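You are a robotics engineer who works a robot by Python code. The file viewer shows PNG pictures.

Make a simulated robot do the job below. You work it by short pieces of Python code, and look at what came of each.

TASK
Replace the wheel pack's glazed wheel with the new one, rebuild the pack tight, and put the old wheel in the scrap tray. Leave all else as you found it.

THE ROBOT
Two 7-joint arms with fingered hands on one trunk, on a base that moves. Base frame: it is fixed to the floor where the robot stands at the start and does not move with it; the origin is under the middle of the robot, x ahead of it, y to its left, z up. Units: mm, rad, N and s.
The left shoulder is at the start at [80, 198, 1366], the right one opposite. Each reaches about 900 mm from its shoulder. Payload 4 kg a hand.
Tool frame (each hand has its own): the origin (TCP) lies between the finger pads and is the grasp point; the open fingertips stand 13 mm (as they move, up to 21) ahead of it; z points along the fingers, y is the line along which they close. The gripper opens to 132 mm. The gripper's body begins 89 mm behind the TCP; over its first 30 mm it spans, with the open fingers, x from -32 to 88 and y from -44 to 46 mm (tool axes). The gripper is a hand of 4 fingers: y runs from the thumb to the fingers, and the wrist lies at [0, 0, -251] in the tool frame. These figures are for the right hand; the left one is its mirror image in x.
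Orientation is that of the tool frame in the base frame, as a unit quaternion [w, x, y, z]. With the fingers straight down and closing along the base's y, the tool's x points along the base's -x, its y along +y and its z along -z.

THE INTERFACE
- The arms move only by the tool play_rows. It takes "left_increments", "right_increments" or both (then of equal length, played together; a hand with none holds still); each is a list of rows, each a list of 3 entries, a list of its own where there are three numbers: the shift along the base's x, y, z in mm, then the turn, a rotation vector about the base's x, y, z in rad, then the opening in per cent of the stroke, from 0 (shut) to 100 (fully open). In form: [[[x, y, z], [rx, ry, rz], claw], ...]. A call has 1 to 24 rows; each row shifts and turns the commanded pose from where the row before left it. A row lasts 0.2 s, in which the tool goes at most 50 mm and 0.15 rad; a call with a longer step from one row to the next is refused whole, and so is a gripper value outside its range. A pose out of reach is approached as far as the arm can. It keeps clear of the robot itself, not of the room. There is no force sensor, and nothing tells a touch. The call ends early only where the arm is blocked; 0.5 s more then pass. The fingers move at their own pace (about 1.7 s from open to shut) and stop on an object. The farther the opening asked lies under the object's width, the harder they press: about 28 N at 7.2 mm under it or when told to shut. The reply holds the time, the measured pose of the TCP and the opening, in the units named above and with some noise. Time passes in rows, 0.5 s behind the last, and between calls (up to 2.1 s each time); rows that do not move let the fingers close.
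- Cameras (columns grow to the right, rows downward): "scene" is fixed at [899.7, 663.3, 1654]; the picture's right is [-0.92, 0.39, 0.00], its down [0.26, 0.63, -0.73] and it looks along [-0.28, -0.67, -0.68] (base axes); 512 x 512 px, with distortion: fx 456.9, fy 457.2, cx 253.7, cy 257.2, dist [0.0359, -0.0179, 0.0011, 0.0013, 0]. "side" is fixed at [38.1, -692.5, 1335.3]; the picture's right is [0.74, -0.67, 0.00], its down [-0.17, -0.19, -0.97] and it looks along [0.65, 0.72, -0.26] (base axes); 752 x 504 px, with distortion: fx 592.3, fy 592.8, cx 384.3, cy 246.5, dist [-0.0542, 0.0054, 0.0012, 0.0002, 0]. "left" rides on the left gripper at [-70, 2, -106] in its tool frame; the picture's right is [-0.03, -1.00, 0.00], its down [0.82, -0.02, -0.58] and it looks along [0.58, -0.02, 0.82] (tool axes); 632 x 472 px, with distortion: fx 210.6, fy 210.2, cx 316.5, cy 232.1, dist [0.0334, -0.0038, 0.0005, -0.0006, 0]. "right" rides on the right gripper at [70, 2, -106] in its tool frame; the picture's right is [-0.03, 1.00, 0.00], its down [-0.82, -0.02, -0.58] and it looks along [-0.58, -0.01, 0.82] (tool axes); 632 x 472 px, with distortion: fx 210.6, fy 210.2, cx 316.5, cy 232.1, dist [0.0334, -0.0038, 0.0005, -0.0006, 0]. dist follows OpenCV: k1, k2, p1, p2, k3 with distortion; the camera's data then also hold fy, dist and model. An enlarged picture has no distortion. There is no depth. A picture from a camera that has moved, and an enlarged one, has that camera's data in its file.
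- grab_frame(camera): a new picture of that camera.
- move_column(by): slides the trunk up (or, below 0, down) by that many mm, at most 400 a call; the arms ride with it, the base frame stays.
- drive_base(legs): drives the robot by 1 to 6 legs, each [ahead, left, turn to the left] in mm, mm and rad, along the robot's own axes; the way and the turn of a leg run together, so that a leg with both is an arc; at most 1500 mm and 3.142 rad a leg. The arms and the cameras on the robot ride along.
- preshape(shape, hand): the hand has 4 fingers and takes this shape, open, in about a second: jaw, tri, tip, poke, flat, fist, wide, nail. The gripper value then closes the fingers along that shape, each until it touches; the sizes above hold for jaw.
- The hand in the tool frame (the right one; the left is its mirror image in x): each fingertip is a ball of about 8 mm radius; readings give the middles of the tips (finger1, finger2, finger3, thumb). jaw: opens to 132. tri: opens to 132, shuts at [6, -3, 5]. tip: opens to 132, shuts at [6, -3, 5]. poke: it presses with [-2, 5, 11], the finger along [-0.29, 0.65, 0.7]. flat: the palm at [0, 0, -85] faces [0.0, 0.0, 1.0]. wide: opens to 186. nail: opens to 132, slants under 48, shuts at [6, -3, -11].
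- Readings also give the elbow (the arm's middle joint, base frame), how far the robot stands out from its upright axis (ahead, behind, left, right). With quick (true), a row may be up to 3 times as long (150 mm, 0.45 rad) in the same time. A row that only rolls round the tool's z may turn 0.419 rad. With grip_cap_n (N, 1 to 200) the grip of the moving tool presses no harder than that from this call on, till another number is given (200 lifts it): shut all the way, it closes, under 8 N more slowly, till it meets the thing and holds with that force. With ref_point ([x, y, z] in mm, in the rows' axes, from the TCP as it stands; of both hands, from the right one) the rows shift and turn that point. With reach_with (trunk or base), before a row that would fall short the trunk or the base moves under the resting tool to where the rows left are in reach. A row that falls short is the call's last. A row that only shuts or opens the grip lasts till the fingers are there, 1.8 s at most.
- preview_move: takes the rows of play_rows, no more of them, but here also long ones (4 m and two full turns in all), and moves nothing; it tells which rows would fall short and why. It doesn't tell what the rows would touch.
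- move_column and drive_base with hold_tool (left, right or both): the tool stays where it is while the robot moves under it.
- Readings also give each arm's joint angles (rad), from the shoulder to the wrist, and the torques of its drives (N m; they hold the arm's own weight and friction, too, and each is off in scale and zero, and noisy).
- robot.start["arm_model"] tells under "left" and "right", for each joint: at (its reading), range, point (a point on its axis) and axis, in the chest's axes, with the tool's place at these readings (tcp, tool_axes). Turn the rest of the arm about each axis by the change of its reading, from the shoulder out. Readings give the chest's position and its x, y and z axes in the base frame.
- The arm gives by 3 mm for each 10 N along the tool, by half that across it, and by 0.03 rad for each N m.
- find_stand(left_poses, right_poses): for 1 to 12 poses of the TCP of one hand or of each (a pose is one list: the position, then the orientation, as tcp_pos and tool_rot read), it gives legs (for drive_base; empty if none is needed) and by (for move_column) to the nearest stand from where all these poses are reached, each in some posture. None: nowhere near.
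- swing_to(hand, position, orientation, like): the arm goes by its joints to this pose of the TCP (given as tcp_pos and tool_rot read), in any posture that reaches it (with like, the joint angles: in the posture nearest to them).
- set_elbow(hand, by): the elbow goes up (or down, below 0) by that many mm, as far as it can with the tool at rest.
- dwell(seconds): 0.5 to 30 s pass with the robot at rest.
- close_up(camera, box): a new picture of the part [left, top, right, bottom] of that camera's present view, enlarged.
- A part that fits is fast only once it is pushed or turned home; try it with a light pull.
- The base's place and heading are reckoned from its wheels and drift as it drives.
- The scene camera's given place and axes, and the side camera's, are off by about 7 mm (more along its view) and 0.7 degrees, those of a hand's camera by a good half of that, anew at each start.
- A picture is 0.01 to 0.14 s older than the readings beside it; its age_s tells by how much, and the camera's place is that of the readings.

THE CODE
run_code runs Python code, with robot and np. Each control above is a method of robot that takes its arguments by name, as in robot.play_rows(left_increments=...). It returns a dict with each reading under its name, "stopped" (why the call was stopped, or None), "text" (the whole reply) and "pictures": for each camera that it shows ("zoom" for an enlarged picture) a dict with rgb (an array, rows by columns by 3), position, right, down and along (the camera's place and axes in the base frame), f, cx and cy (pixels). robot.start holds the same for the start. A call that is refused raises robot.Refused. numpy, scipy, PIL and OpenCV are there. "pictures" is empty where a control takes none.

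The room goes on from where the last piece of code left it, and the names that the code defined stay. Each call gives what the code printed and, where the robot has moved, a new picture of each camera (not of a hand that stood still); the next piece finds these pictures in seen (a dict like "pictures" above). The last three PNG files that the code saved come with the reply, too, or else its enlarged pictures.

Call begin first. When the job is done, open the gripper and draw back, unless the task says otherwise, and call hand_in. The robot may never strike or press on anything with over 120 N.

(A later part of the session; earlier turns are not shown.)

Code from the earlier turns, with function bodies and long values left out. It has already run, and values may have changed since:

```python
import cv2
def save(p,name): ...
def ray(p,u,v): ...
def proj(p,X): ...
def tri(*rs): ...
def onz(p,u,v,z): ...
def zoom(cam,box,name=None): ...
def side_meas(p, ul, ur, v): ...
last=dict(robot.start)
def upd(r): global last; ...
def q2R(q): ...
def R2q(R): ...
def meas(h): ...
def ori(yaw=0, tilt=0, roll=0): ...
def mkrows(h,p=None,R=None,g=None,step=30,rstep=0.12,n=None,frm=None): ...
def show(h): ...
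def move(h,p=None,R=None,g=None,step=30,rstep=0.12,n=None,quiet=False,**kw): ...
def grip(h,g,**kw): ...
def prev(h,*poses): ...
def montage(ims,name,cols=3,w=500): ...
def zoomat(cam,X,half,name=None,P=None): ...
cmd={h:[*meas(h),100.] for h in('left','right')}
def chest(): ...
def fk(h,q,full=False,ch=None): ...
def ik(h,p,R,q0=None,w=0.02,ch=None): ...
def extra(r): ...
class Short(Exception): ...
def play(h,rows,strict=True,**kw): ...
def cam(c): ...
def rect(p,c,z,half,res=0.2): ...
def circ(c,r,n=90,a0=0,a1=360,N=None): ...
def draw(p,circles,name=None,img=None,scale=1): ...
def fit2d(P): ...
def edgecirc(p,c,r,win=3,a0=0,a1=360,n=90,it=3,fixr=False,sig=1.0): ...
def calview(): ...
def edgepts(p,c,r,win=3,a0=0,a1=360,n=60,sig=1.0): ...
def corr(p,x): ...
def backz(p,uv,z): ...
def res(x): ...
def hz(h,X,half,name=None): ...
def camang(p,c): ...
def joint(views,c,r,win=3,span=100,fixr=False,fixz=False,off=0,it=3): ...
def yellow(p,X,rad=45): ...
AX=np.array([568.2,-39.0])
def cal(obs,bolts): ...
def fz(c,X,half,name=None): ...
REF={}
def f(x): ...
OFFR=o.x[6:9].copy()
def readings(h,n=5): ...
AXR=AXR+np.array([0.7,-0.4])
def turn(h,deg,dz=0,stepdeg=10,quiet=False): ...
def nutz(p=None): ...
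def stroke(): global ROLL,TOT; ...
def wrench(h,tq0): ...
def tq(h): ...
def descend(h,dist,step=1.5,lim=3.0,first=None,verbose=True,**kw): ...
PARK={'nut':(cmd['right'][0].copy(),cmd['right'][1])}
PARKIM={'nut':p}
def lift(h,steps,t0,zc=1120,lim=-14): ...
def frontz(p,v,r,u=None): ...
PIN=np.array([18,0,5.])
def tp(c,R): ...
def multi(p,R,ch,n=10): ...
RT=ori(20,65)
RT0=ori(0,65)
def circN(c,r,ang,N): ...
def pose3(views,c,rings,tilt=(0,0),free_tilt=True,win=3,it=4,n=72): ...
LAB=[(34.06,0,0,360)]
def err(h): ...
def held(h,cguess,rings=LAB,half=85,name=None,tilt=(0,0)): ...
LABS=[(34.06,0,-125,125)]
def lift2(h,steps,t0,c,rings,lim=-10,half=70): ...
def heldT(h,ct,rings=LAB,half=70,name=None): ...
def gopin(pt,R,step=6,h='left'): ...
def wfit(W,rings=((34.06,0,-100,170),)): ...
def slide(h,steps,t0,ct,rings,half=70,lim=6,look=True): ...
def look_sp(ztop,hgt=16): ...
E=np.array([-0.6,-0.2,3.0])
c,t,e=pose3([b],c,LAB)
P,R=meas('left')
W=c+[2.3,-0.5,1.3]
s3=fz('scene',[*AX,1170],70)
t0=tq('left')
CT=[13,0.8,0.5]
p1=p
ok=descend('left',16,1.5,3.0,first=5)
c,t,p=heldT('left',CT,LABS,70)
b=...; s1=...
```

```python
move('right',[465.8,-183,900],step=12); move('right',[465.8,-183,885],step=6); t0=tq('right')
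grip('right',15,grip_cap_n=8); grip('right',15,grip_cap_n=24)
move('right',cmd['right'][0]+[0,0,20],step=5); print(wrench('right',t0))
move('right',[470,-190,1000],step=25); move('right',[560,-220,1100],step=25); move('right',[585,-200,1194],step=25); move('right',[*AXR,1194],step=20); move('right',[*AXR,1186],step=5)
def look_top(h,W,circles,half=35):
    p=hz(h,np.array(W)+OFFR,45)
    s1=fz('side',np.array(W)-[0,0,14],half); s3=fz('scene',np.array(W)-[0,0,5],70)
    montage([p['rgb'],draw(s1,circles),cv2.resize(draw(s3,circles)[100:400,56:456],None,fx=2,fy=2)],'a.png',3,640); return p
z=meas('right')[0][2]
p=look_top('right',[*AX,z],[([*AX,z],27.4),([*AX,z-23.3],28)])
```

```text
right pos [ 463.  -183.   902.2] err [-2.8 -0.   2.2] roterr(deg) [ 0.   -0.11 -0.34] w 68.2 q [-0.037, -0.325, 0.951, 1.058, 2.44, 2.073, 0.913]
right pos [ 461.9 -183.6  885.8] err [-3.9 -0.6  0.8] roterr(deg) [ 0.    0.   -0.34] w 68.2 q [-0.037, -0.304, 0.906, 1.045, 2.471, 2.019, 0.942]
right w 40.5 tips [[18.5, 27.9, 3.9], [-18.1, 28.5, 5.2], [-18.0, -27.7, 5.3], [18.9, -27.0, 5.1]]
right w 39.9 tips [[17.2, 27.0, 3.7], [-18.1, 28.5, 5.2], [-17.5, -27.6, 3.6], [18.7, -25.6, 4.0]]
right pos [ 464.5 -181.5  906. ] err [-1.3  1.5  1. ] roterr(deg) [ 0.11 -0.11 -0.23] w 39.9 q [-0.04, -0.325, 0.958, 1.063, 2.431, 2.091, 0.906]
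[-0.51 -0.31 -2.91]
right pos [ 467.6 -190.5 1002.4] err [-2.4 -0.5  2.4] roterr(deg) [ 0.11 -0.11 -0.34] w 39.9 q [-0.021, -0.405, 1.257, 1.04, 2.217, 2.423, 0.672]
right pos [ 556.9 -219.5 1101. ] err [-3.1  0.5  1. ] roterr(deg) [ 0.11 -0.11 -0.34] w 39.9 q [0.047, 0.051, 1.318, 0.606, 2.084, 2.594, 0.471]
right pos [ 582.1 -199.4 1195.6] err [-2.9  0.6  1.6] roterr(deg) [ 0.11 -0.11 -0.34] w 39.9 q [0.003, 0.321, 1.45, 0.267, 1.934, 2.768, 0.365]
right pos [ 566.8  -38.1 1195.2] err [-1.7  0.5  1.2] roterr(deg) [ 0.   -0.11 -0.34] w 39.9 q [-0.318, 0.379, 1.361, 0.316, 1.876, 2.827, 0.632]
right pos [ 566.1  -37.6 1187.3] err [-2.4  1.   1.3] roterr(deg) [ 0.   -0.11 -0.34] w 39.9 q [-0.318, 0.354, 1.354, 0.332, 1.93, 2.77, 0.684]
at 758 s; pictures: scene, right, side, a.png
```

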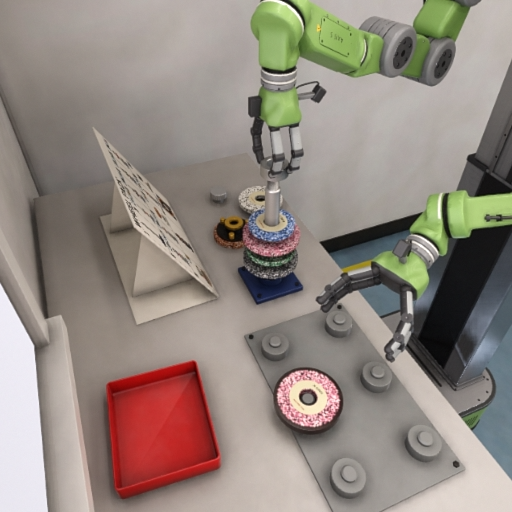

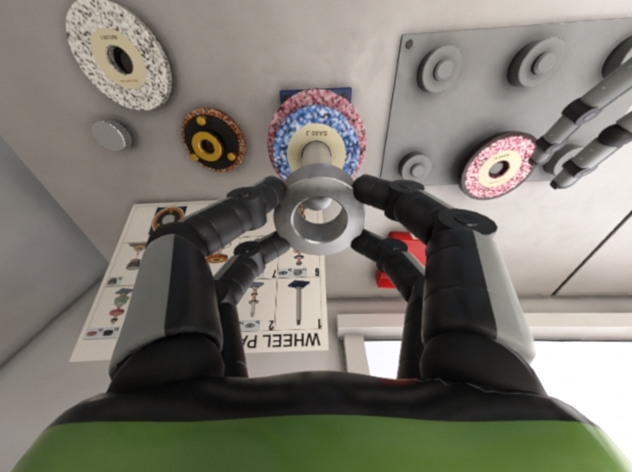

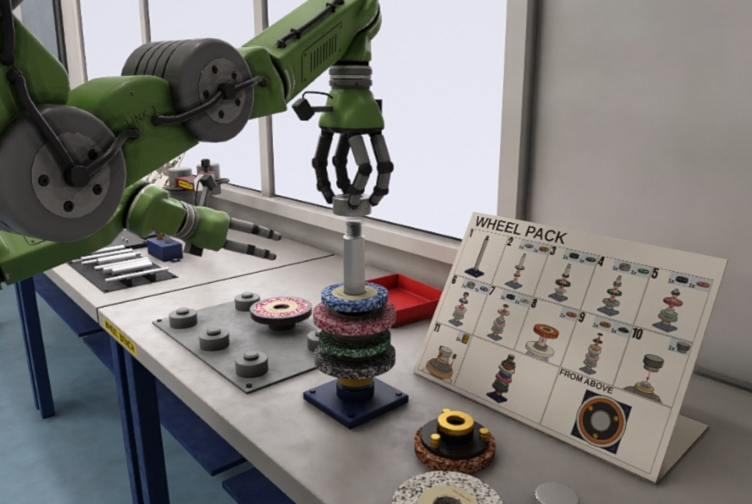

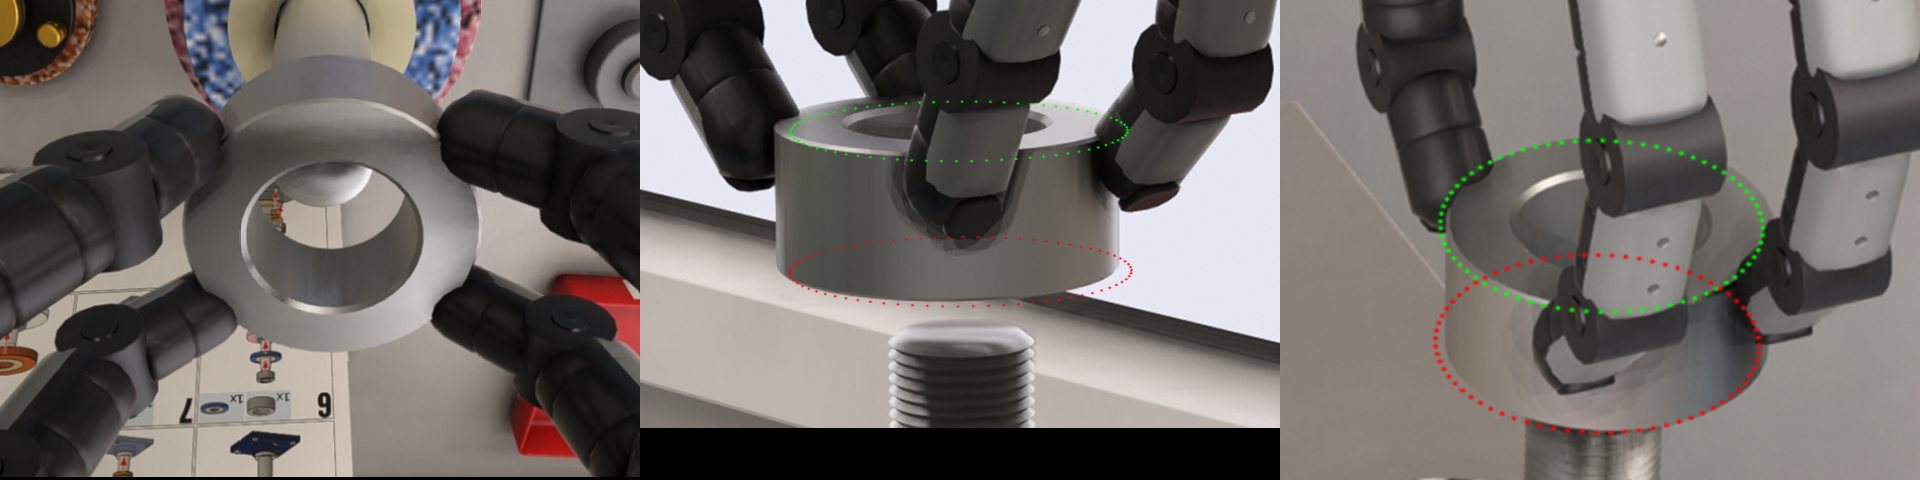

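```python
move('right',cmd['right'][0]+[1.0,-2.0,-5],step=3); t0=tq('right')
ok,_,_=slide('right',(8,8,7),t0,None,None,lim=4,look=False)
z=meas('right')[0][2]+1
p=look_top('right',[*AX,z],[([*AX,z],27.4),([*AX,z-23.3],28)])
```

```text
right pos [ 567.8  -39.  1182.5] err [-1.7  1.6  1.5] roterr(deg) [ 0.   -0.11 -0.34] w 39.9 q [-0.312, 0.346, 1.361, 0.321, 1.965, 2.731, 0.714]
z 1173.0 err [-2.2  1.1  1.6] F [ 1.1  0.5 -0.2] 39.9
z 1165.0 err [-2.6 -0.4  1.5] F [ 2.6  1.2 -0.7] 39.9
z 1158.0 err [-2.   0.1  1.6] F [ 1.4  0.6 -0.6] 39.9
at 762 s; pictures: scene, right, side, a.png
```

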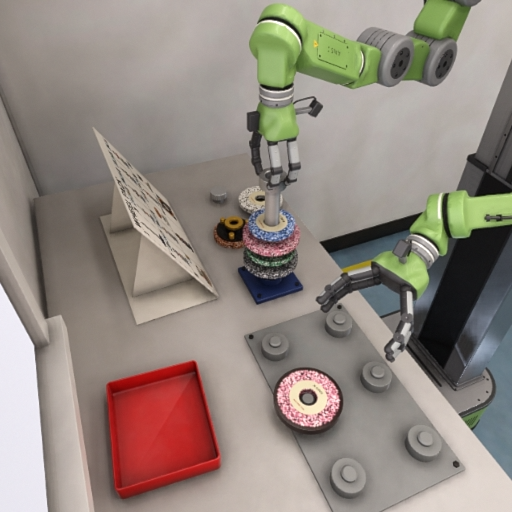

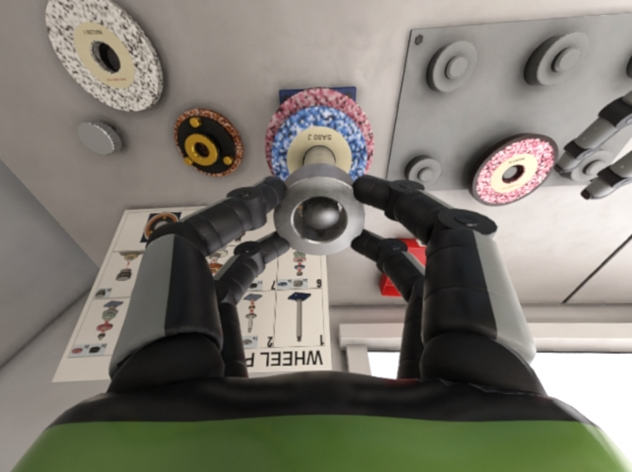

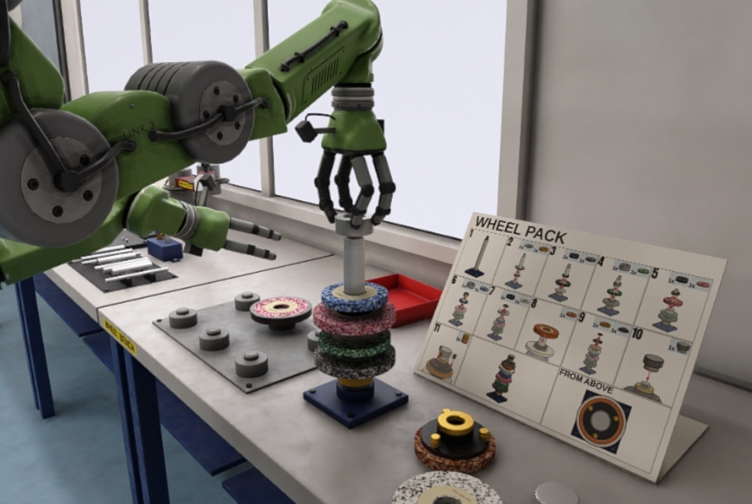

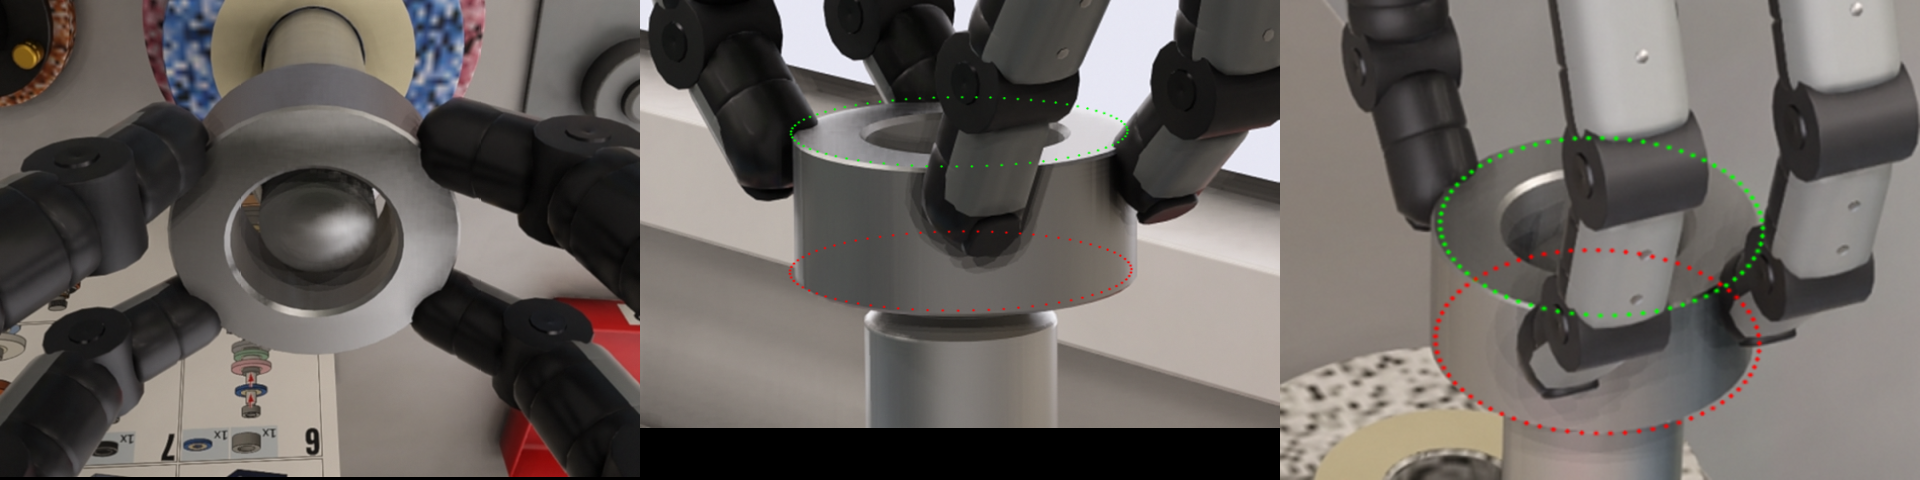

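```python
move('right',cmd['right'][0]+[-0.6,0.4,0],quiet=True)
ok,_,_=slide('right',(3,2,2,2,3,5,10,15,20,20),t0,None,None,lim=5,look=False)
if ok: ok=descend('right',13,1.5,3.0,first=4)
print(ok,meas('right')[0])
s0=fz('side',[*AX,1060],45)
if ok and meas('right')[0][2]<1071:
    move('right',cmd['right'][0]+[0,0,0.8],quiet=True)
    grip('right',52)
    move('right',[*AXR,1195],step=15)
    s1=fz('side',[*AX,1060],45)
    montage([s0['rgb'],draw(s1,[([*AX,1068],27.4),([*AX,1044.5],28)])],'a.png',2,700)
```

```text
z 1155.0 err [-3.  -0.1  1.6] F [ 2.4  1.3 -1. ] 39.6
z 1153.0 err [-1.5  0.6  2.3] F [ 2.1  1.1 -0.3] 39.6
z 1151.0 err [-3.1  0.2  1. ] F [ 1.3  0.6 -0.9] 39.5
z 1149.0 err [-1.9  0.1  1.3] F [ 2.3  1.3 -0.4] 39.5
z 1146.0 err [-2.1 -0.5  1.5] F [-0.3  0.1 -0.1] 39.5
z 1141.0 err [-3.2 -0.2 -0.1] F [ 2.   2.2 -0.6] 39.5
z 1131.0 err [-1.3 -0.5  2.1] F [0.4 0.7 0.7] 39.5
z 1116.0 err [-0.7 -0.3  0.1] F [ 1.7  1.3 -0.8] 39.7
z 1096.0 err [-2.2 -0.8  1.5] F [ 1.6  1.  -0.6] 39.5
z 1076.0 err [-1.8 -0.6  0.8] F [ 2.6  2.7 -0.6] 39.5
z 1070.5 err [-2.8 -0.3  1.7] F [ 0.  -0.   0.1]
z 1069.0 err [-1.7  0.6  1.5] F [-0.6 -0.3  0.3]
z 1067.5 err [-2.   1.3  1.5] F [ 0.1 -0.1 -0.3]
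z 1066.0 err [-2.5  0.4  0.5] F [-0.9 -0.7  1.5]
z 1064.5 err [-2.5  0.4  1.8] F [ 0.4 -0.3  3.3]
True [ 566.4  -39.8 1066.3]
right w 69.2 tips [[18.4, 42.5, 5.6], [-18.4, 43.3, 5.1], [-17.7, -42.7, 5.5], [19.3, -42.7, 4.6]]
right pos [ 567.1  -38.  1197.5] err [-1.4  0.6  2.5] roterr(deg) [ 0.    0.   -0.34] w 69.2 q [-0.316, 0.394, 1.407, 0.232, 1.951, 2.747, 0.703]
at 781 s; pictures: scene, right, side, a.png
```

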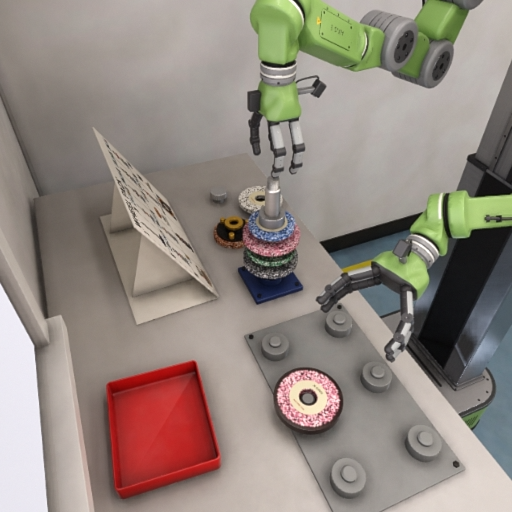

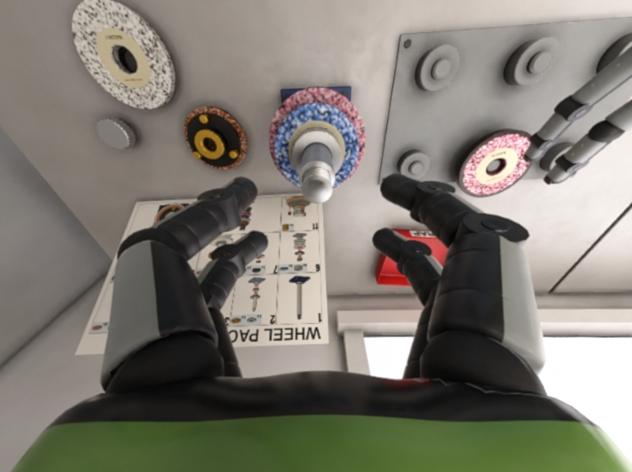

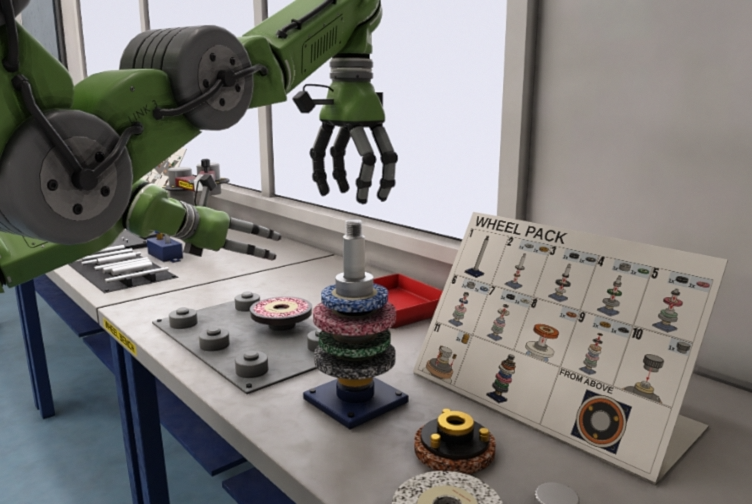

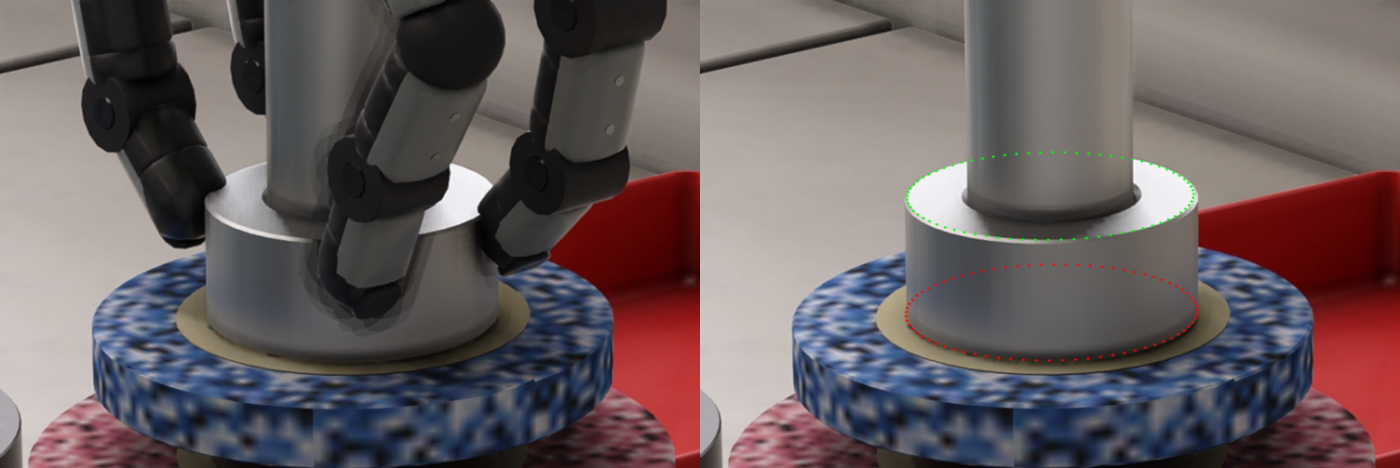

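```python
move('right',[585,-220,1195]); move('right',[570,-270,1110])
upd(robot.preshape(shape='wide',hand='right')); grip('right',73)
move('right',[475,-320,1005]); move('right',PARK['white'][0]+[0,0,40],step=20)
b=hz('right',[467,-324,891],75); c,t,e=pose3([b],[466.5,-324,891],LAB); print(c,t,e,err('right'))
move('right',[c[0]+2.2,c[1]-0.2,888.3],step=8); t0=tq('right')
grip('right',50,grip_cap_n=8); grip('right',50,grip_cap_n=200)
move('right',cmd['right'][0]+[0,0,20],step=4); print(wrench('right',t0))
c,t,p0=heldT('right',[0,0,-0.5],LAB,75)
move('right',[470,-325,1000],step=20); move('right',[560,-290,1100],step=22); move('right',[585,-220,1186],step=22); move('right',[569,-40,1186],step=20); move('right',[569,-40,1174],step=5)
c,t,p0=heldT('right',[0,0,-0.5],LAB,75)
z=c[2]
p=look_top('right',[*AX,z],[([*AX,z],34),([*AX,z-.5],62.5)],half=50)
```

```text
right pos [ 582.5 -219.  1196.6] err [-2.5  1.   1.6] roterr(deg) [ 0.11  0.   -0.34] w 69.2 q [0.044, 0.354, 1.492, 0.171, 1.993, 2.702, 0.384]
right pos [ 568.9 -270.5 1110.7] err [-1.1 -0.5  0.7] roterr(deg) [ 0.23 -0.11 -0.23] w 69.2 q [0.148, 0.141, 1.367, 0.435, 2.143, 2.522, 0.428]
right w 131.6 tips [[17.5, 75.3, 4.0], [-18.0, 75.0, 4.3], [-17.8, -75.9, 4.5], [19.0, -75.6, 5.4]]
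right pos [ 474.2 -320.2 1007.7] err [-0.8 -0.2  2.7] roterr(deg) [ 0.11 -0.23 -0.34] w 133.2 q [0.304, -0.344, 1.375, 0.805, 2.295, 2.314, 0.424]
right pos [ 467.1 -322.6  928.9] err [-1.9  0.9  1.1] roterr(deg) [ 0.    0.   -0.46] w 133.2 q [0.314, -0.304, 1.141, 0.852, 2.438, 2.082, 0.557]
[ 467.73 -322.89  889.29] [-0.9  -2.13] 0.195 [-1.9  0.9  1.1]
right pos [ 468.7 -322.6  889.6] err [-1.23  0.49  1.3 ] roterr(deg) [ 0.   -0.11 -0.46] w 133.2 q [0.312, -0.253, 1.019, 0.824, 2.515, 1.936, 0.637]
right w 117.5 tips [[17.5, 64.5, 5.5], [-18.3, 64.0, 6.8], [-17.9, -65.0, 5.5], [19.5, -66.2, 5.9]]
right w 115.4 tips [[18.1, 64.3, 5.4], [-18.4, 63.7, 6.2], [-19.0, -64.2, 5.8], [19.1, -65.4, 6.3]]
right pos [ 467.8 -323.8  909.2] err [-2.13 -0.71  0.9 ] roterr(deg) [ 0.11 -0.23 -0.46] w 115.4 q [0.314, -0.278, 1.072, 0.841, 2.482, 1.998, 0.602]
[ 0.14  0.23 -2.97]
held c [ 467.66 -323.35  908.46] tilt [-0.68 -2.31] res 0.189 in tool [0.14 0.45 0.74]
right pos [ 467.4 -323.7  999.7] err [-2.6  1.3 -0.3] roterr(deg) [ 0.11 -0.23 -0.46] w 115.4 q [0.316, -0.346, 1.326, 0.846, 2.3, 2.304, 0.419]
right pos [ 558.8 -289.  1100.6] err [-1.2  1.   0.6] roterr(deg) [ 0.11 -0.11 -0.34] w 115.4 q [0.19, 0.103, 1.321, 0.518, 2.136, 2.529, 0.38]
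right pos [ 586.  -220.3 1186.3] err [ 1.  -0.3  0.3] roterr(deg) [ 0.11 -0.11 -0.34] w 115.4 q [0.044, 0.321, 1.424, 0.283, 1.962, 2.737, 0.353]
right pos [ 568.9  -39.3 1187.3] err [-0.1  0.7  1.3] roterr(deg) [ 0.   -0.11 -0.34] w 115.3 q [-0.312, 0.361, 1.351, 0.323, 1.944, 2.754, 0.695]
right pos [ 569.1  -39.7 1174.6] err [0.1 0.3 0.6] roterr(deg) [ 0.   -0.11 -0.46] w 115.3 q [-0.314, 0.342, 1.314, 0.372, 1.965, 2.73, 0.714]
held c [ 567.23  -37.96 1174.92] tilt [-1.78 -1.19] res 0.299 in tool [ 1.88  1.72 -0.32]
at 805 s; pictures: scene, right, side, a.png
```

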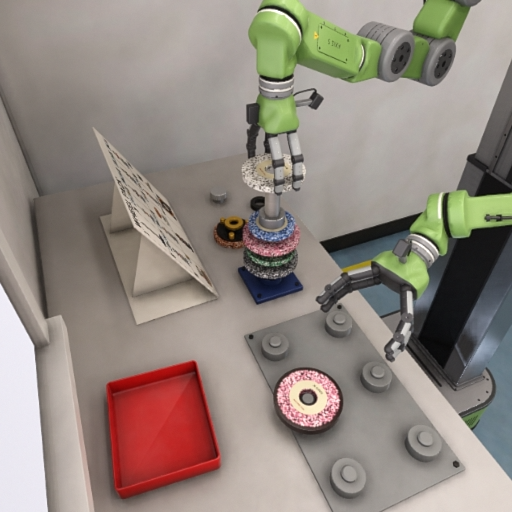

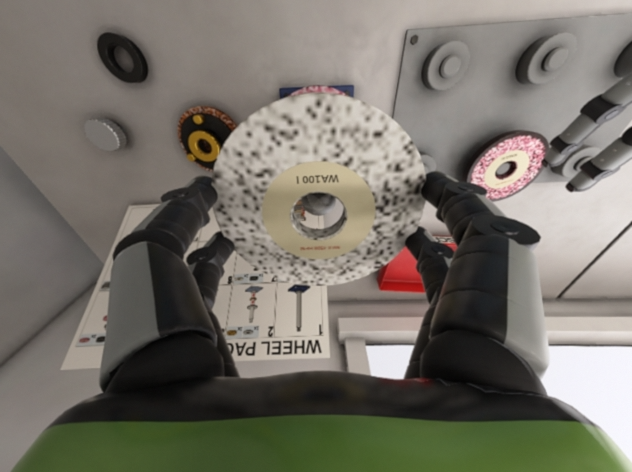

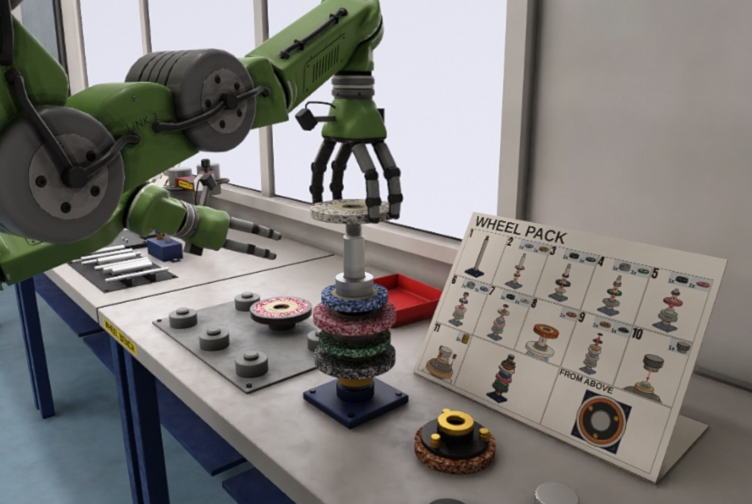

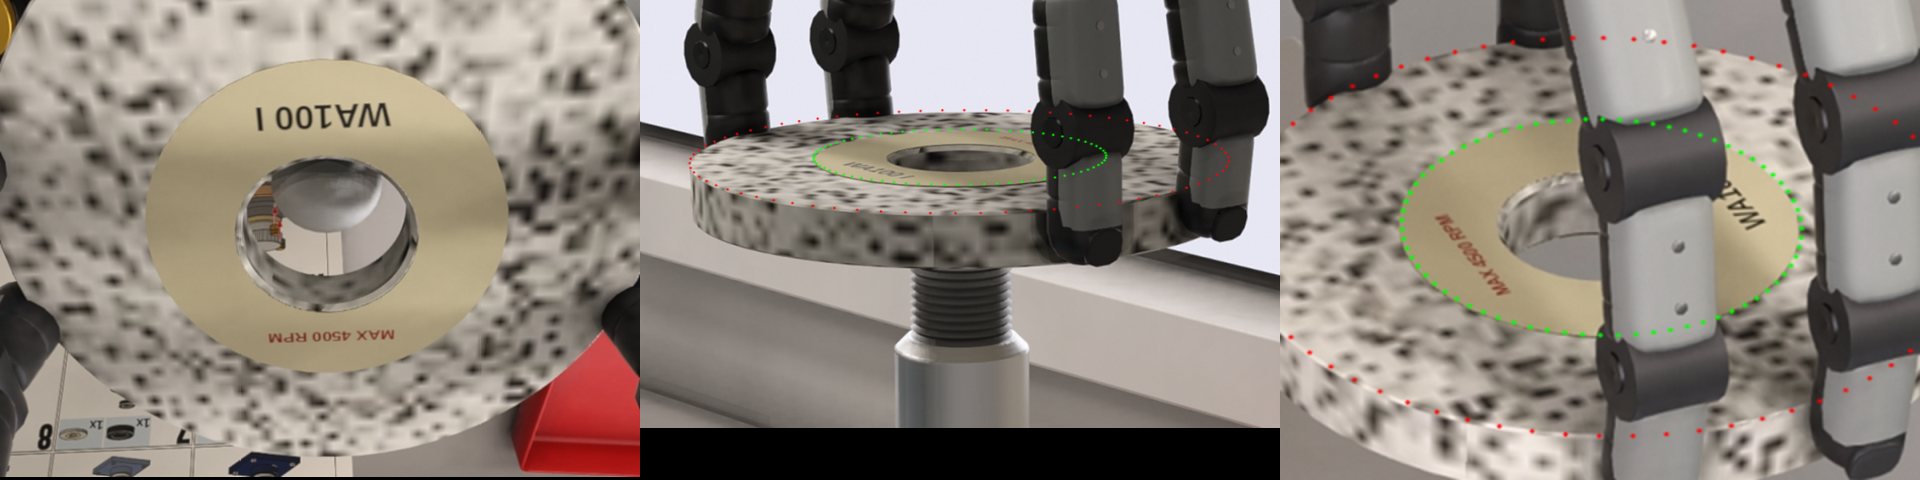

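```python
move('right',cmd['right'][0]+[0,0,-4],quiet=True); t0=tq('right')
ok,_,_=slide('right',(8,8,7,2,2,2,2,3,5,10,15,16),t0,None,None,lim=5,look=False)
if ok: ok=descend('right',16,1.5,3.5,first=5)
print(ok,meas('right')[0])
if ok and meas('right')[0][2]<1084:
    move('right',cmd['right'][0]+[0,0,0.6],quiet=True)
    grip('right',73)
    move('right',[*AXR,1195],step=15)
    s1=fz('side',[*AX,1030],60)
    montage([s1['rgb'],REF['side_mid']['rgb']],'a.png',2,752)
```

```text
z 1162.0 err [-1.5  0.5  1.5] F [0.9 0.4 0.6] 115.3
z 1154.0 err [-1.   1.5 -0.7] F [0.1 0.1 0.8] 115.3
z 1147.0 err [ 0.4 -0.1  1.5] F [0.4 0.1 0.4] 115.3
z 1145.0 err [-1.7  0.4 -0.8] F [0.1 0.  0.6] 115.3
z 1143.0 err [-0.8  0.2  0. ] F [0.6 0.3 0.2] 115.3
z 1141.0 err [-0.5  0.   0.8] F [-1.1 -0.6  1.5] 115.3
z 1139.0 err [-0.3  0.8  0.9] F [0.6 0.6 0.3] 115.3
z 1136.0 err [-0.2  0.1  1.1] F [1.2 0.6 0.1] 115.3
z 1131.0 err [-0.8  1.9  0.7] F [0.6 0.4 0.1] 115.3
z 1121.0 err [-0.6  1.3  0. ] F [-0.8  0.   1.7] 115.1
z 1106.0 err [0.3 0.8 0.9] F [0.8 0.4 0.4] 115.1
z 1090.0 err [-0.7  1.6  0.7] F [ 0.8  0.5 -0. ] 115.1
z 1083.5 err [0.9 0.  0.3] F [ 0.3  0.1 -0.2]
z 1082.0 err [-0.5  1.1  0.7] F [-0.2  0.   0. ]
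z 1080.5 err [-0.5  1.1  2. ] F [-1.4 -0.7  1.9]
z 1079.0 err [-0.6  1.   3.2] F [-1.1 -0.8  6.9]
True [ 568.4  -39.  1082.2]
right w 132.5 tips [[18.1, 76.5, 3.7], [-17.1, 75.0, 2.8], [-18.1, -76.7, 5.4], [19.8, -76.3, 3.8]]
right pos [ 568.3  -38.8 1194.2] err [-0.2 -0.2 -0.8] roterr(deg) [ 0.   -0.11 -0.34] w 132.4 q [-0.316, 0.393, 1.398, 0.239, 1.957, 2.74, 0.709]
at 826 s; pictures: scene, right, side, a.png
```

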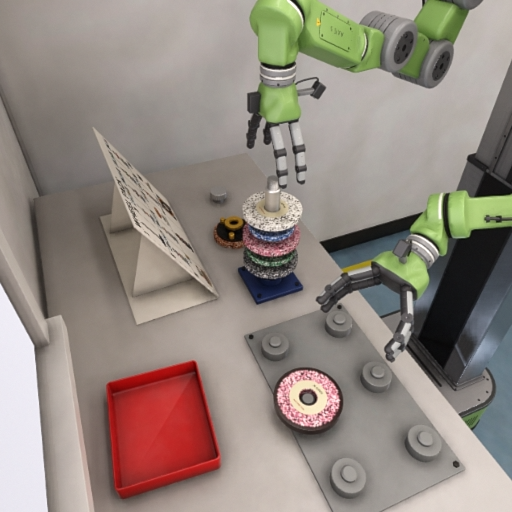

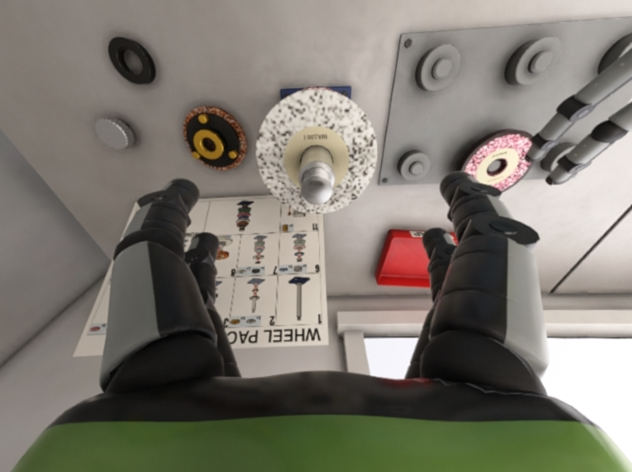

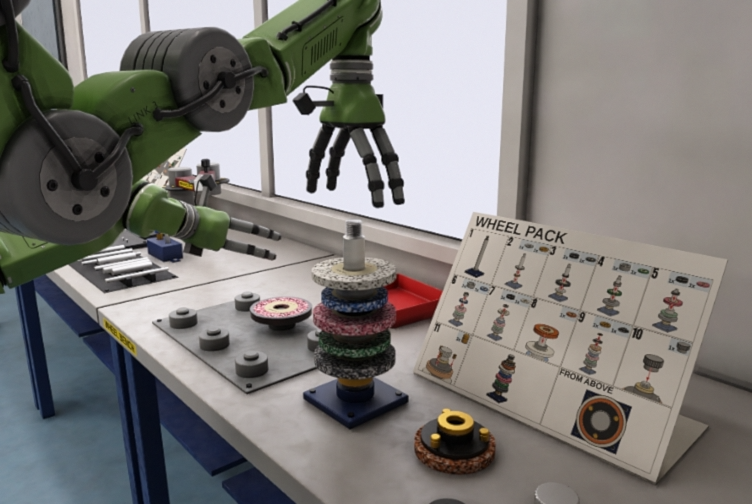

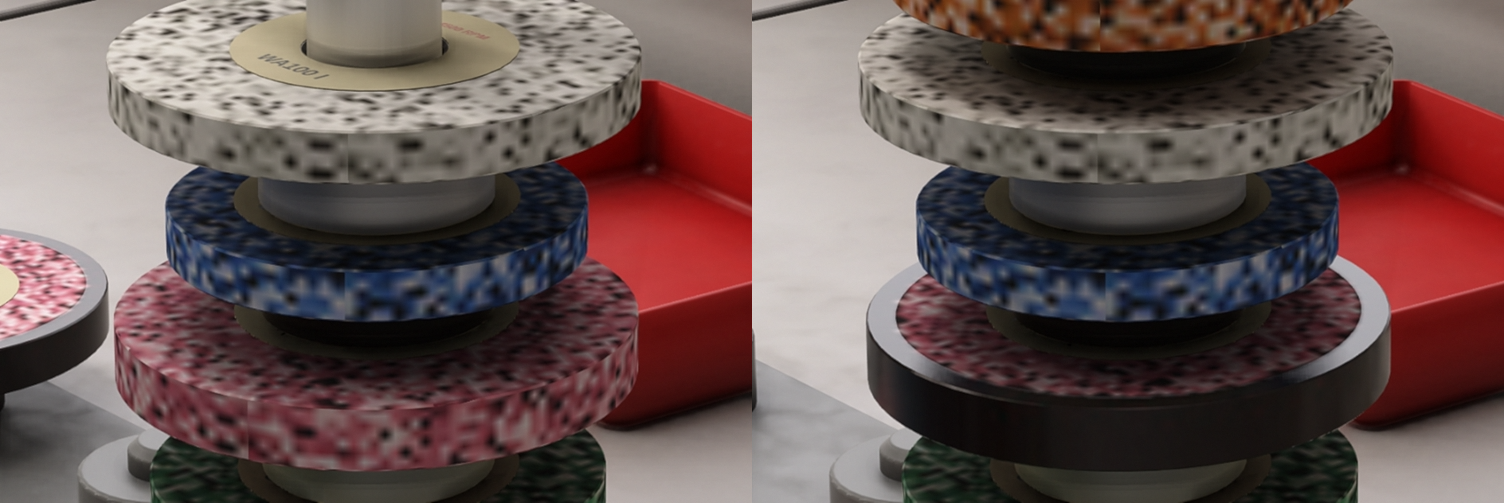

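```python
move('right',[585,-220,1195]); move('right',[570,-270,1110])
upd(robot.preshape(shape='jaw',hand='right')); grip('right',52)
move('right',[475,-320,1005]); move('right',[469,-324,920],step=20)
b=hz('right',[467,-324,878],50); c,r_,e=edgecirc(b,[467.3,-323.5,878.0],27.5,3,-90,90); print(c,r_,e,err('right'))
move('right',[c[0]+1.6,c[1]-0.3,886],step=8)
ok=descend('right',8,1.5,2.5,first=3.5); print(ok); t0=tq('right')
grip('right',15,grip_cap_n=8); grip('right',15,grip_cap_n=22)
move('right',cmd['right'][0]+[0,0,20],step=4); print(wrench('right',t0))
move('right',[470,-325,1000],step=25); move('right',[560,-290,1100],step=25); move('right',[585,-220,1186],step=25); move('right',[568.3,-40,1186],step=20); move('right',[568.3,-40,1178],step=5)
z=meas('right')[0][2]-1
p=look_top('right',[*AX,z],[([*AX,z],27.4),([*AX,z-15.3],28)])
```

```text
right pos [ 584.9 -218.4 1195.1] err [-0.1  1.6  0.1] roterr(deg) [ 0.11 -0.11 -0.34] w 132.4 q [0.044, 0.353, 1.485, 0.178, 1.998, 2.695, 0.389]
right pos [ 568.3 -269.4 1110.2] err [-1.7  0.6  0.2] roterr(deg) [ 0.23 -0.11 -0.34] w 132.4 q [0.147, 0.141, 1.365, 0.436, 2.145, 2.519, 0.433]
right w 67.5 tips [[17.8, 40.8, 4.6], [-18.0, 40.7, 5.0], [-18.0, -40.8, 5.6], [17.7, -41.4, 5.4]]
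right pos [ 473.  -318.8 1004.5] err [-2.   1.2 -0.5] roterr(deg) [ 0.11 -0.11 -0.46] w 68.4 q [0.302, -0.342, 1.372, 0.803, 2.297, 2.311, 0.428]
right pos [ 467.3 -324.   920.9] err [-1.7 -0.   0.9] roterr(deg) [ 0.11  0.   -0.46] w 68.4 q [0.316, -0.295, 1.115, 0.85, 2.454, 2.053, 0.571]
[ 468.02 -324.43  878.  ] 27.590081041555024 0.033958376430936354 [-1.7 -0.   0.9]
right pos [ 469.9 -323.4  886.7] err [0.28 1.33 0.7 ] roterr(deg) [ 0.11 -0.11 -0.46] w 68.4 q [0.314, -0.248, 1.011, 0.834, 2.512, 1.943, 0.632]
z 881.0 err [-1.62  1.73  0.9 ] F [ 0.1 -0.  -0.4]
z 879.5 err [-1.22  1.63 -0.3 ] F [0.1 0.  0. ]
z 878.0 err [-1.12  0.93 -0.1 ] F [-0.4 -0.1  0.5]
False
right w 40.0 tips [[17.6, 26.7, 5.3], [-17.9, 28.7, 5.2], [-18.1, -29.4, 5.2], [18.8, -27.9, 5.3]]
right w 39.6 tips [[18.3, 25.1, 3.9], [-18.0, 27.4, 5.0], [-19.0, -27.5, 4.6], [19.1, -26.0, 4.3]]
right pos [ 468.6 -323.8  899.7] err [-1.02  0.93  1.7 ] roterr(deg) [ 0.11  0.   -0.34] w 39.6 q [0.316, -0.26, 1.038, 0.836, 2.499, 1.969, 0.616]
[ 0.9   0.09 -2.63]
right pos [ 469.4 -324.6 1001.5] err [-0.6  0.4  1.5] roterr(deg) [ 0.11 -0.11 -0.46] w 39.7 q [0.316, -0.34, 1.325, 0.848, 2.295, 2.311, 0.414]
right pos [ 560.4 -289.  1100. ] err [ 0.4  1.  -0. ] roterr(deg) [ 0.    0.   -0.46] w 39.7 q [0.19, 0.101, 1.323, 0.524, 2.131, 2.534, 0.375]
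right pos [ 582.2 -218.  1186.1] err [-2.8  2.   0.1] roterr(deg) [ 0.   -0.11 -0.46] w 39.7 q [0.042, 0.314, 1.433, 0.284, 1.955, 2.744, 0.349]
right pos [ 567.9  -38.5 1186.7] err [-0.4  1.5  0.7] roterr(deg) [ 0.   -0.11 -0.46] w 39.6 q [-0.314, 0.36, 1.358, 0.314, 1.953, 2.744, 0.703]
right pos [ 567.   -38.8 1179.3] err [-1.3  1.2  1.3] roterr(deg) [ 0.   -0.11 -0.34] w 39.6 q [-0.316, 0.344, 1.339, 0.346, 1.965, 2.73, 0.716]
at 853 s; pictures: scene, right, side, a.png
```

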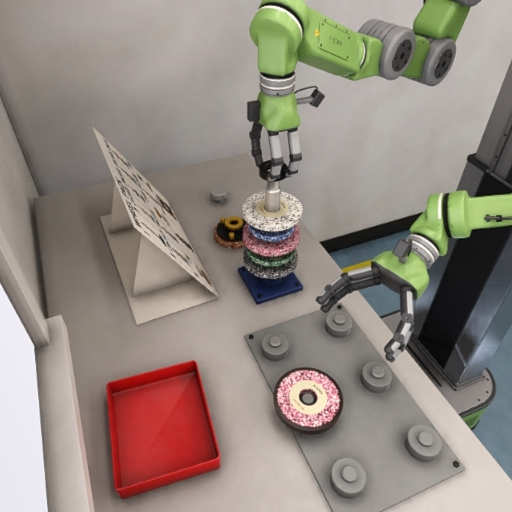

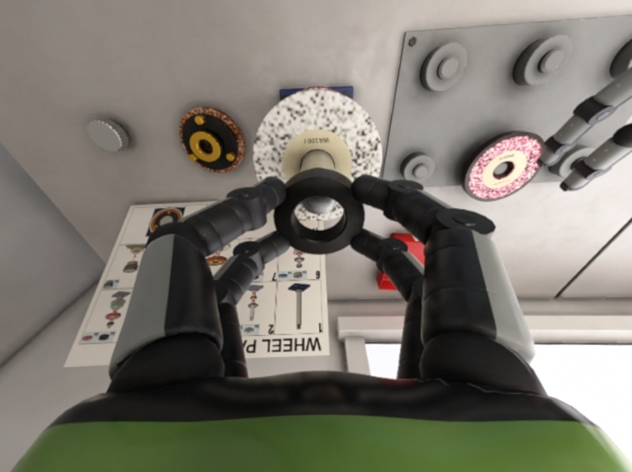

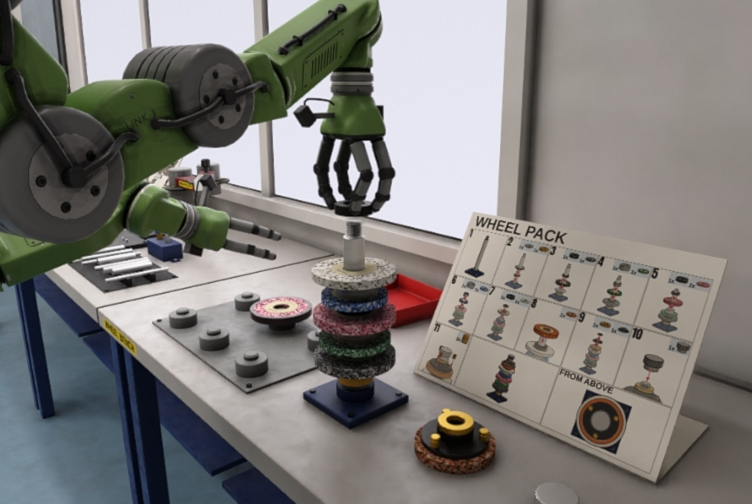

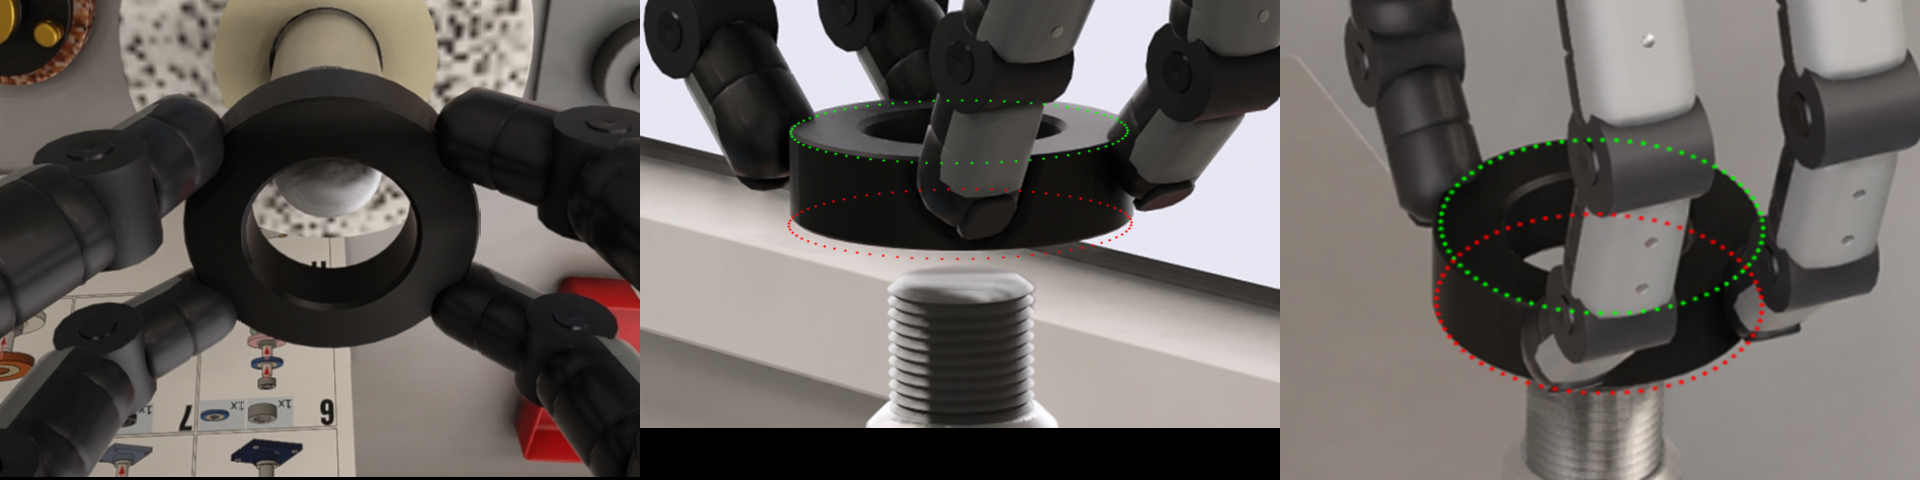

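```python
move('right',cmd['right'][0]+[-0.4,-0.5,-5],quiet=True,step=3); t0=tq('right')
ok,_,_=slide('right',(8,8,7,2,2,2,2,3,5,10,15),t0,None,None,lim=4.5,look=False)
if ok: ok=descend('right',20,1.5,3.0,first=8)
print(ok,meas('right')[0])
if ok and meas('right')[0][2]<1099:
    move('right',cmd['right'][0]+[0,0,0.8],quiet=True)
    grip('right',52)
    move('right',[*AXR,1195],step=15)
    s1=fz('side',[*AX,1100],45)
    move('right',[585,-230,1195],g=94); move('right',[585,-230,1050]); move('right',PARK['orange'][0]+[0,0,70],step=20)
    b=hz('right',[584,-230,885],75); print(pose3([b],[584,-230,885],[(46.5,0,-110,110),(54.7,-8,-110,110),(23.5,22,0,360)],free_tilt=False))
    print(pose3([PARKIM['orange']],[584,-230,885],[(46.5,0,-110,110),(54.7,-8,-110,110),(23.5,22,0,360)],free_tilt=False))
    montage([s1['rgb'],b['rgb']],'a.png',2,752)
```

```text
z 1165.0 err [-0.3  1.6  0.9] F [ 1.1  0.7 -0.4] 39.6
z 1157.0 err [-0.2  0.1 -0.3] F [-0.6 -0.4  0.4] 39.7
z 1150.0 err [-0.7  1.2 -0.3] F [ 0.8  0.4 -0.2] 39.7
z 1148.0 err [-0.2  0.8  0.1] F [ 0.5  0.3 -0.5] 39.7
z 1146.0 err [ 0.1  0.1 -0.1] F [ 0.9  0.4 -0.6] 39.7
z 1144.0 err [0.3 0.7 0.1] F [-1.  -0.6  0.1] 39.7
z 1142.0 err [-0.4  0.6  0.5] F [-0.3  0.2 -0.2] 39.4
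z 1139.0 err [-1.4  0.   0. ] F [ 0.3  0.4 -0.6] 39.3
z 1134.0 err [-1.1 -0.8  0.6] F [-0.4  0.7 -0. ] 39.3
z 1124.0 err [-1.4  1.   1. ] F [-0.1  0.6 -0.6] 39.3
z 1109.0 err [-0.8  1.3  1.4] F [-2.2  0.2  0.4] 39.3
z 1099.5 err [-0.5  0.4  1.6] F [-1.9  0.4  0.4]
z 1098.0 err [0.1 0.6 1.5] F [-0.2 -0.1 -0. ]
z 1096.5 err [-1.   1.5  0.9] F [-0.1 -0.2 -0.3]
z 1095.0 err [-1.5  1.5  2.2] F [-0.1 -0.8  2.7]
z 1093.5 err [-1.5  1.5  3.5] F [ 1.3 -0.3  4.1]
True [ 566.4  -39.  1097. ]
right w 68.7 tips [[17.7, 42.9, 5.1], [-17.9, 43.0, 4.9], [-17.8, -42.5, 5.2], [18.5, -41.8, 4.9]]
right pos [ 567.4  -37.3 1193.7] err [-1.1  1.3 -1.3] roterr(deg) [ 0.   -0.11 -0.23] w 68.7 q [-0.318, 0.393, 1.407, 0.229, 1.967, 2.728, 0.721]
right pos [ 584.  -228.4 1195.3] err [-1.   1.6  0.3] roterr(deg) [ 0.23 -0.11 -0.57] w 124.3 q [0.061, 0.358, 1.464, 0.204, 1.967, 2.73, 0.34]
right pos [ 583.5 -227.1 1049.4] err [-1.5  2.9 -0.6] roterr(deg) [ 0.23  0.   -0.57] w 124.3 q [0.059, 0.169, 1.121, 0.579, 2.25, 2.375, 0.625]
right pos [ 584.4 -228.1  946.4] err [-0.6  1.9  0.4] roterr(deg) [ 0.23  0.   -0.57] w 124.3 q [0.059, 0.199, 0.827, 0.637, 2.459, 2.04, 0.833]
(array([ 583.8 , -230.02,  885.94]), array([0., 0.]), 0.192)
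(array([ 583.34, -230.41,  887.53]), array([0., 0.]), 0.207)
at 878 s; pictures: scene, right, side, a.png
```

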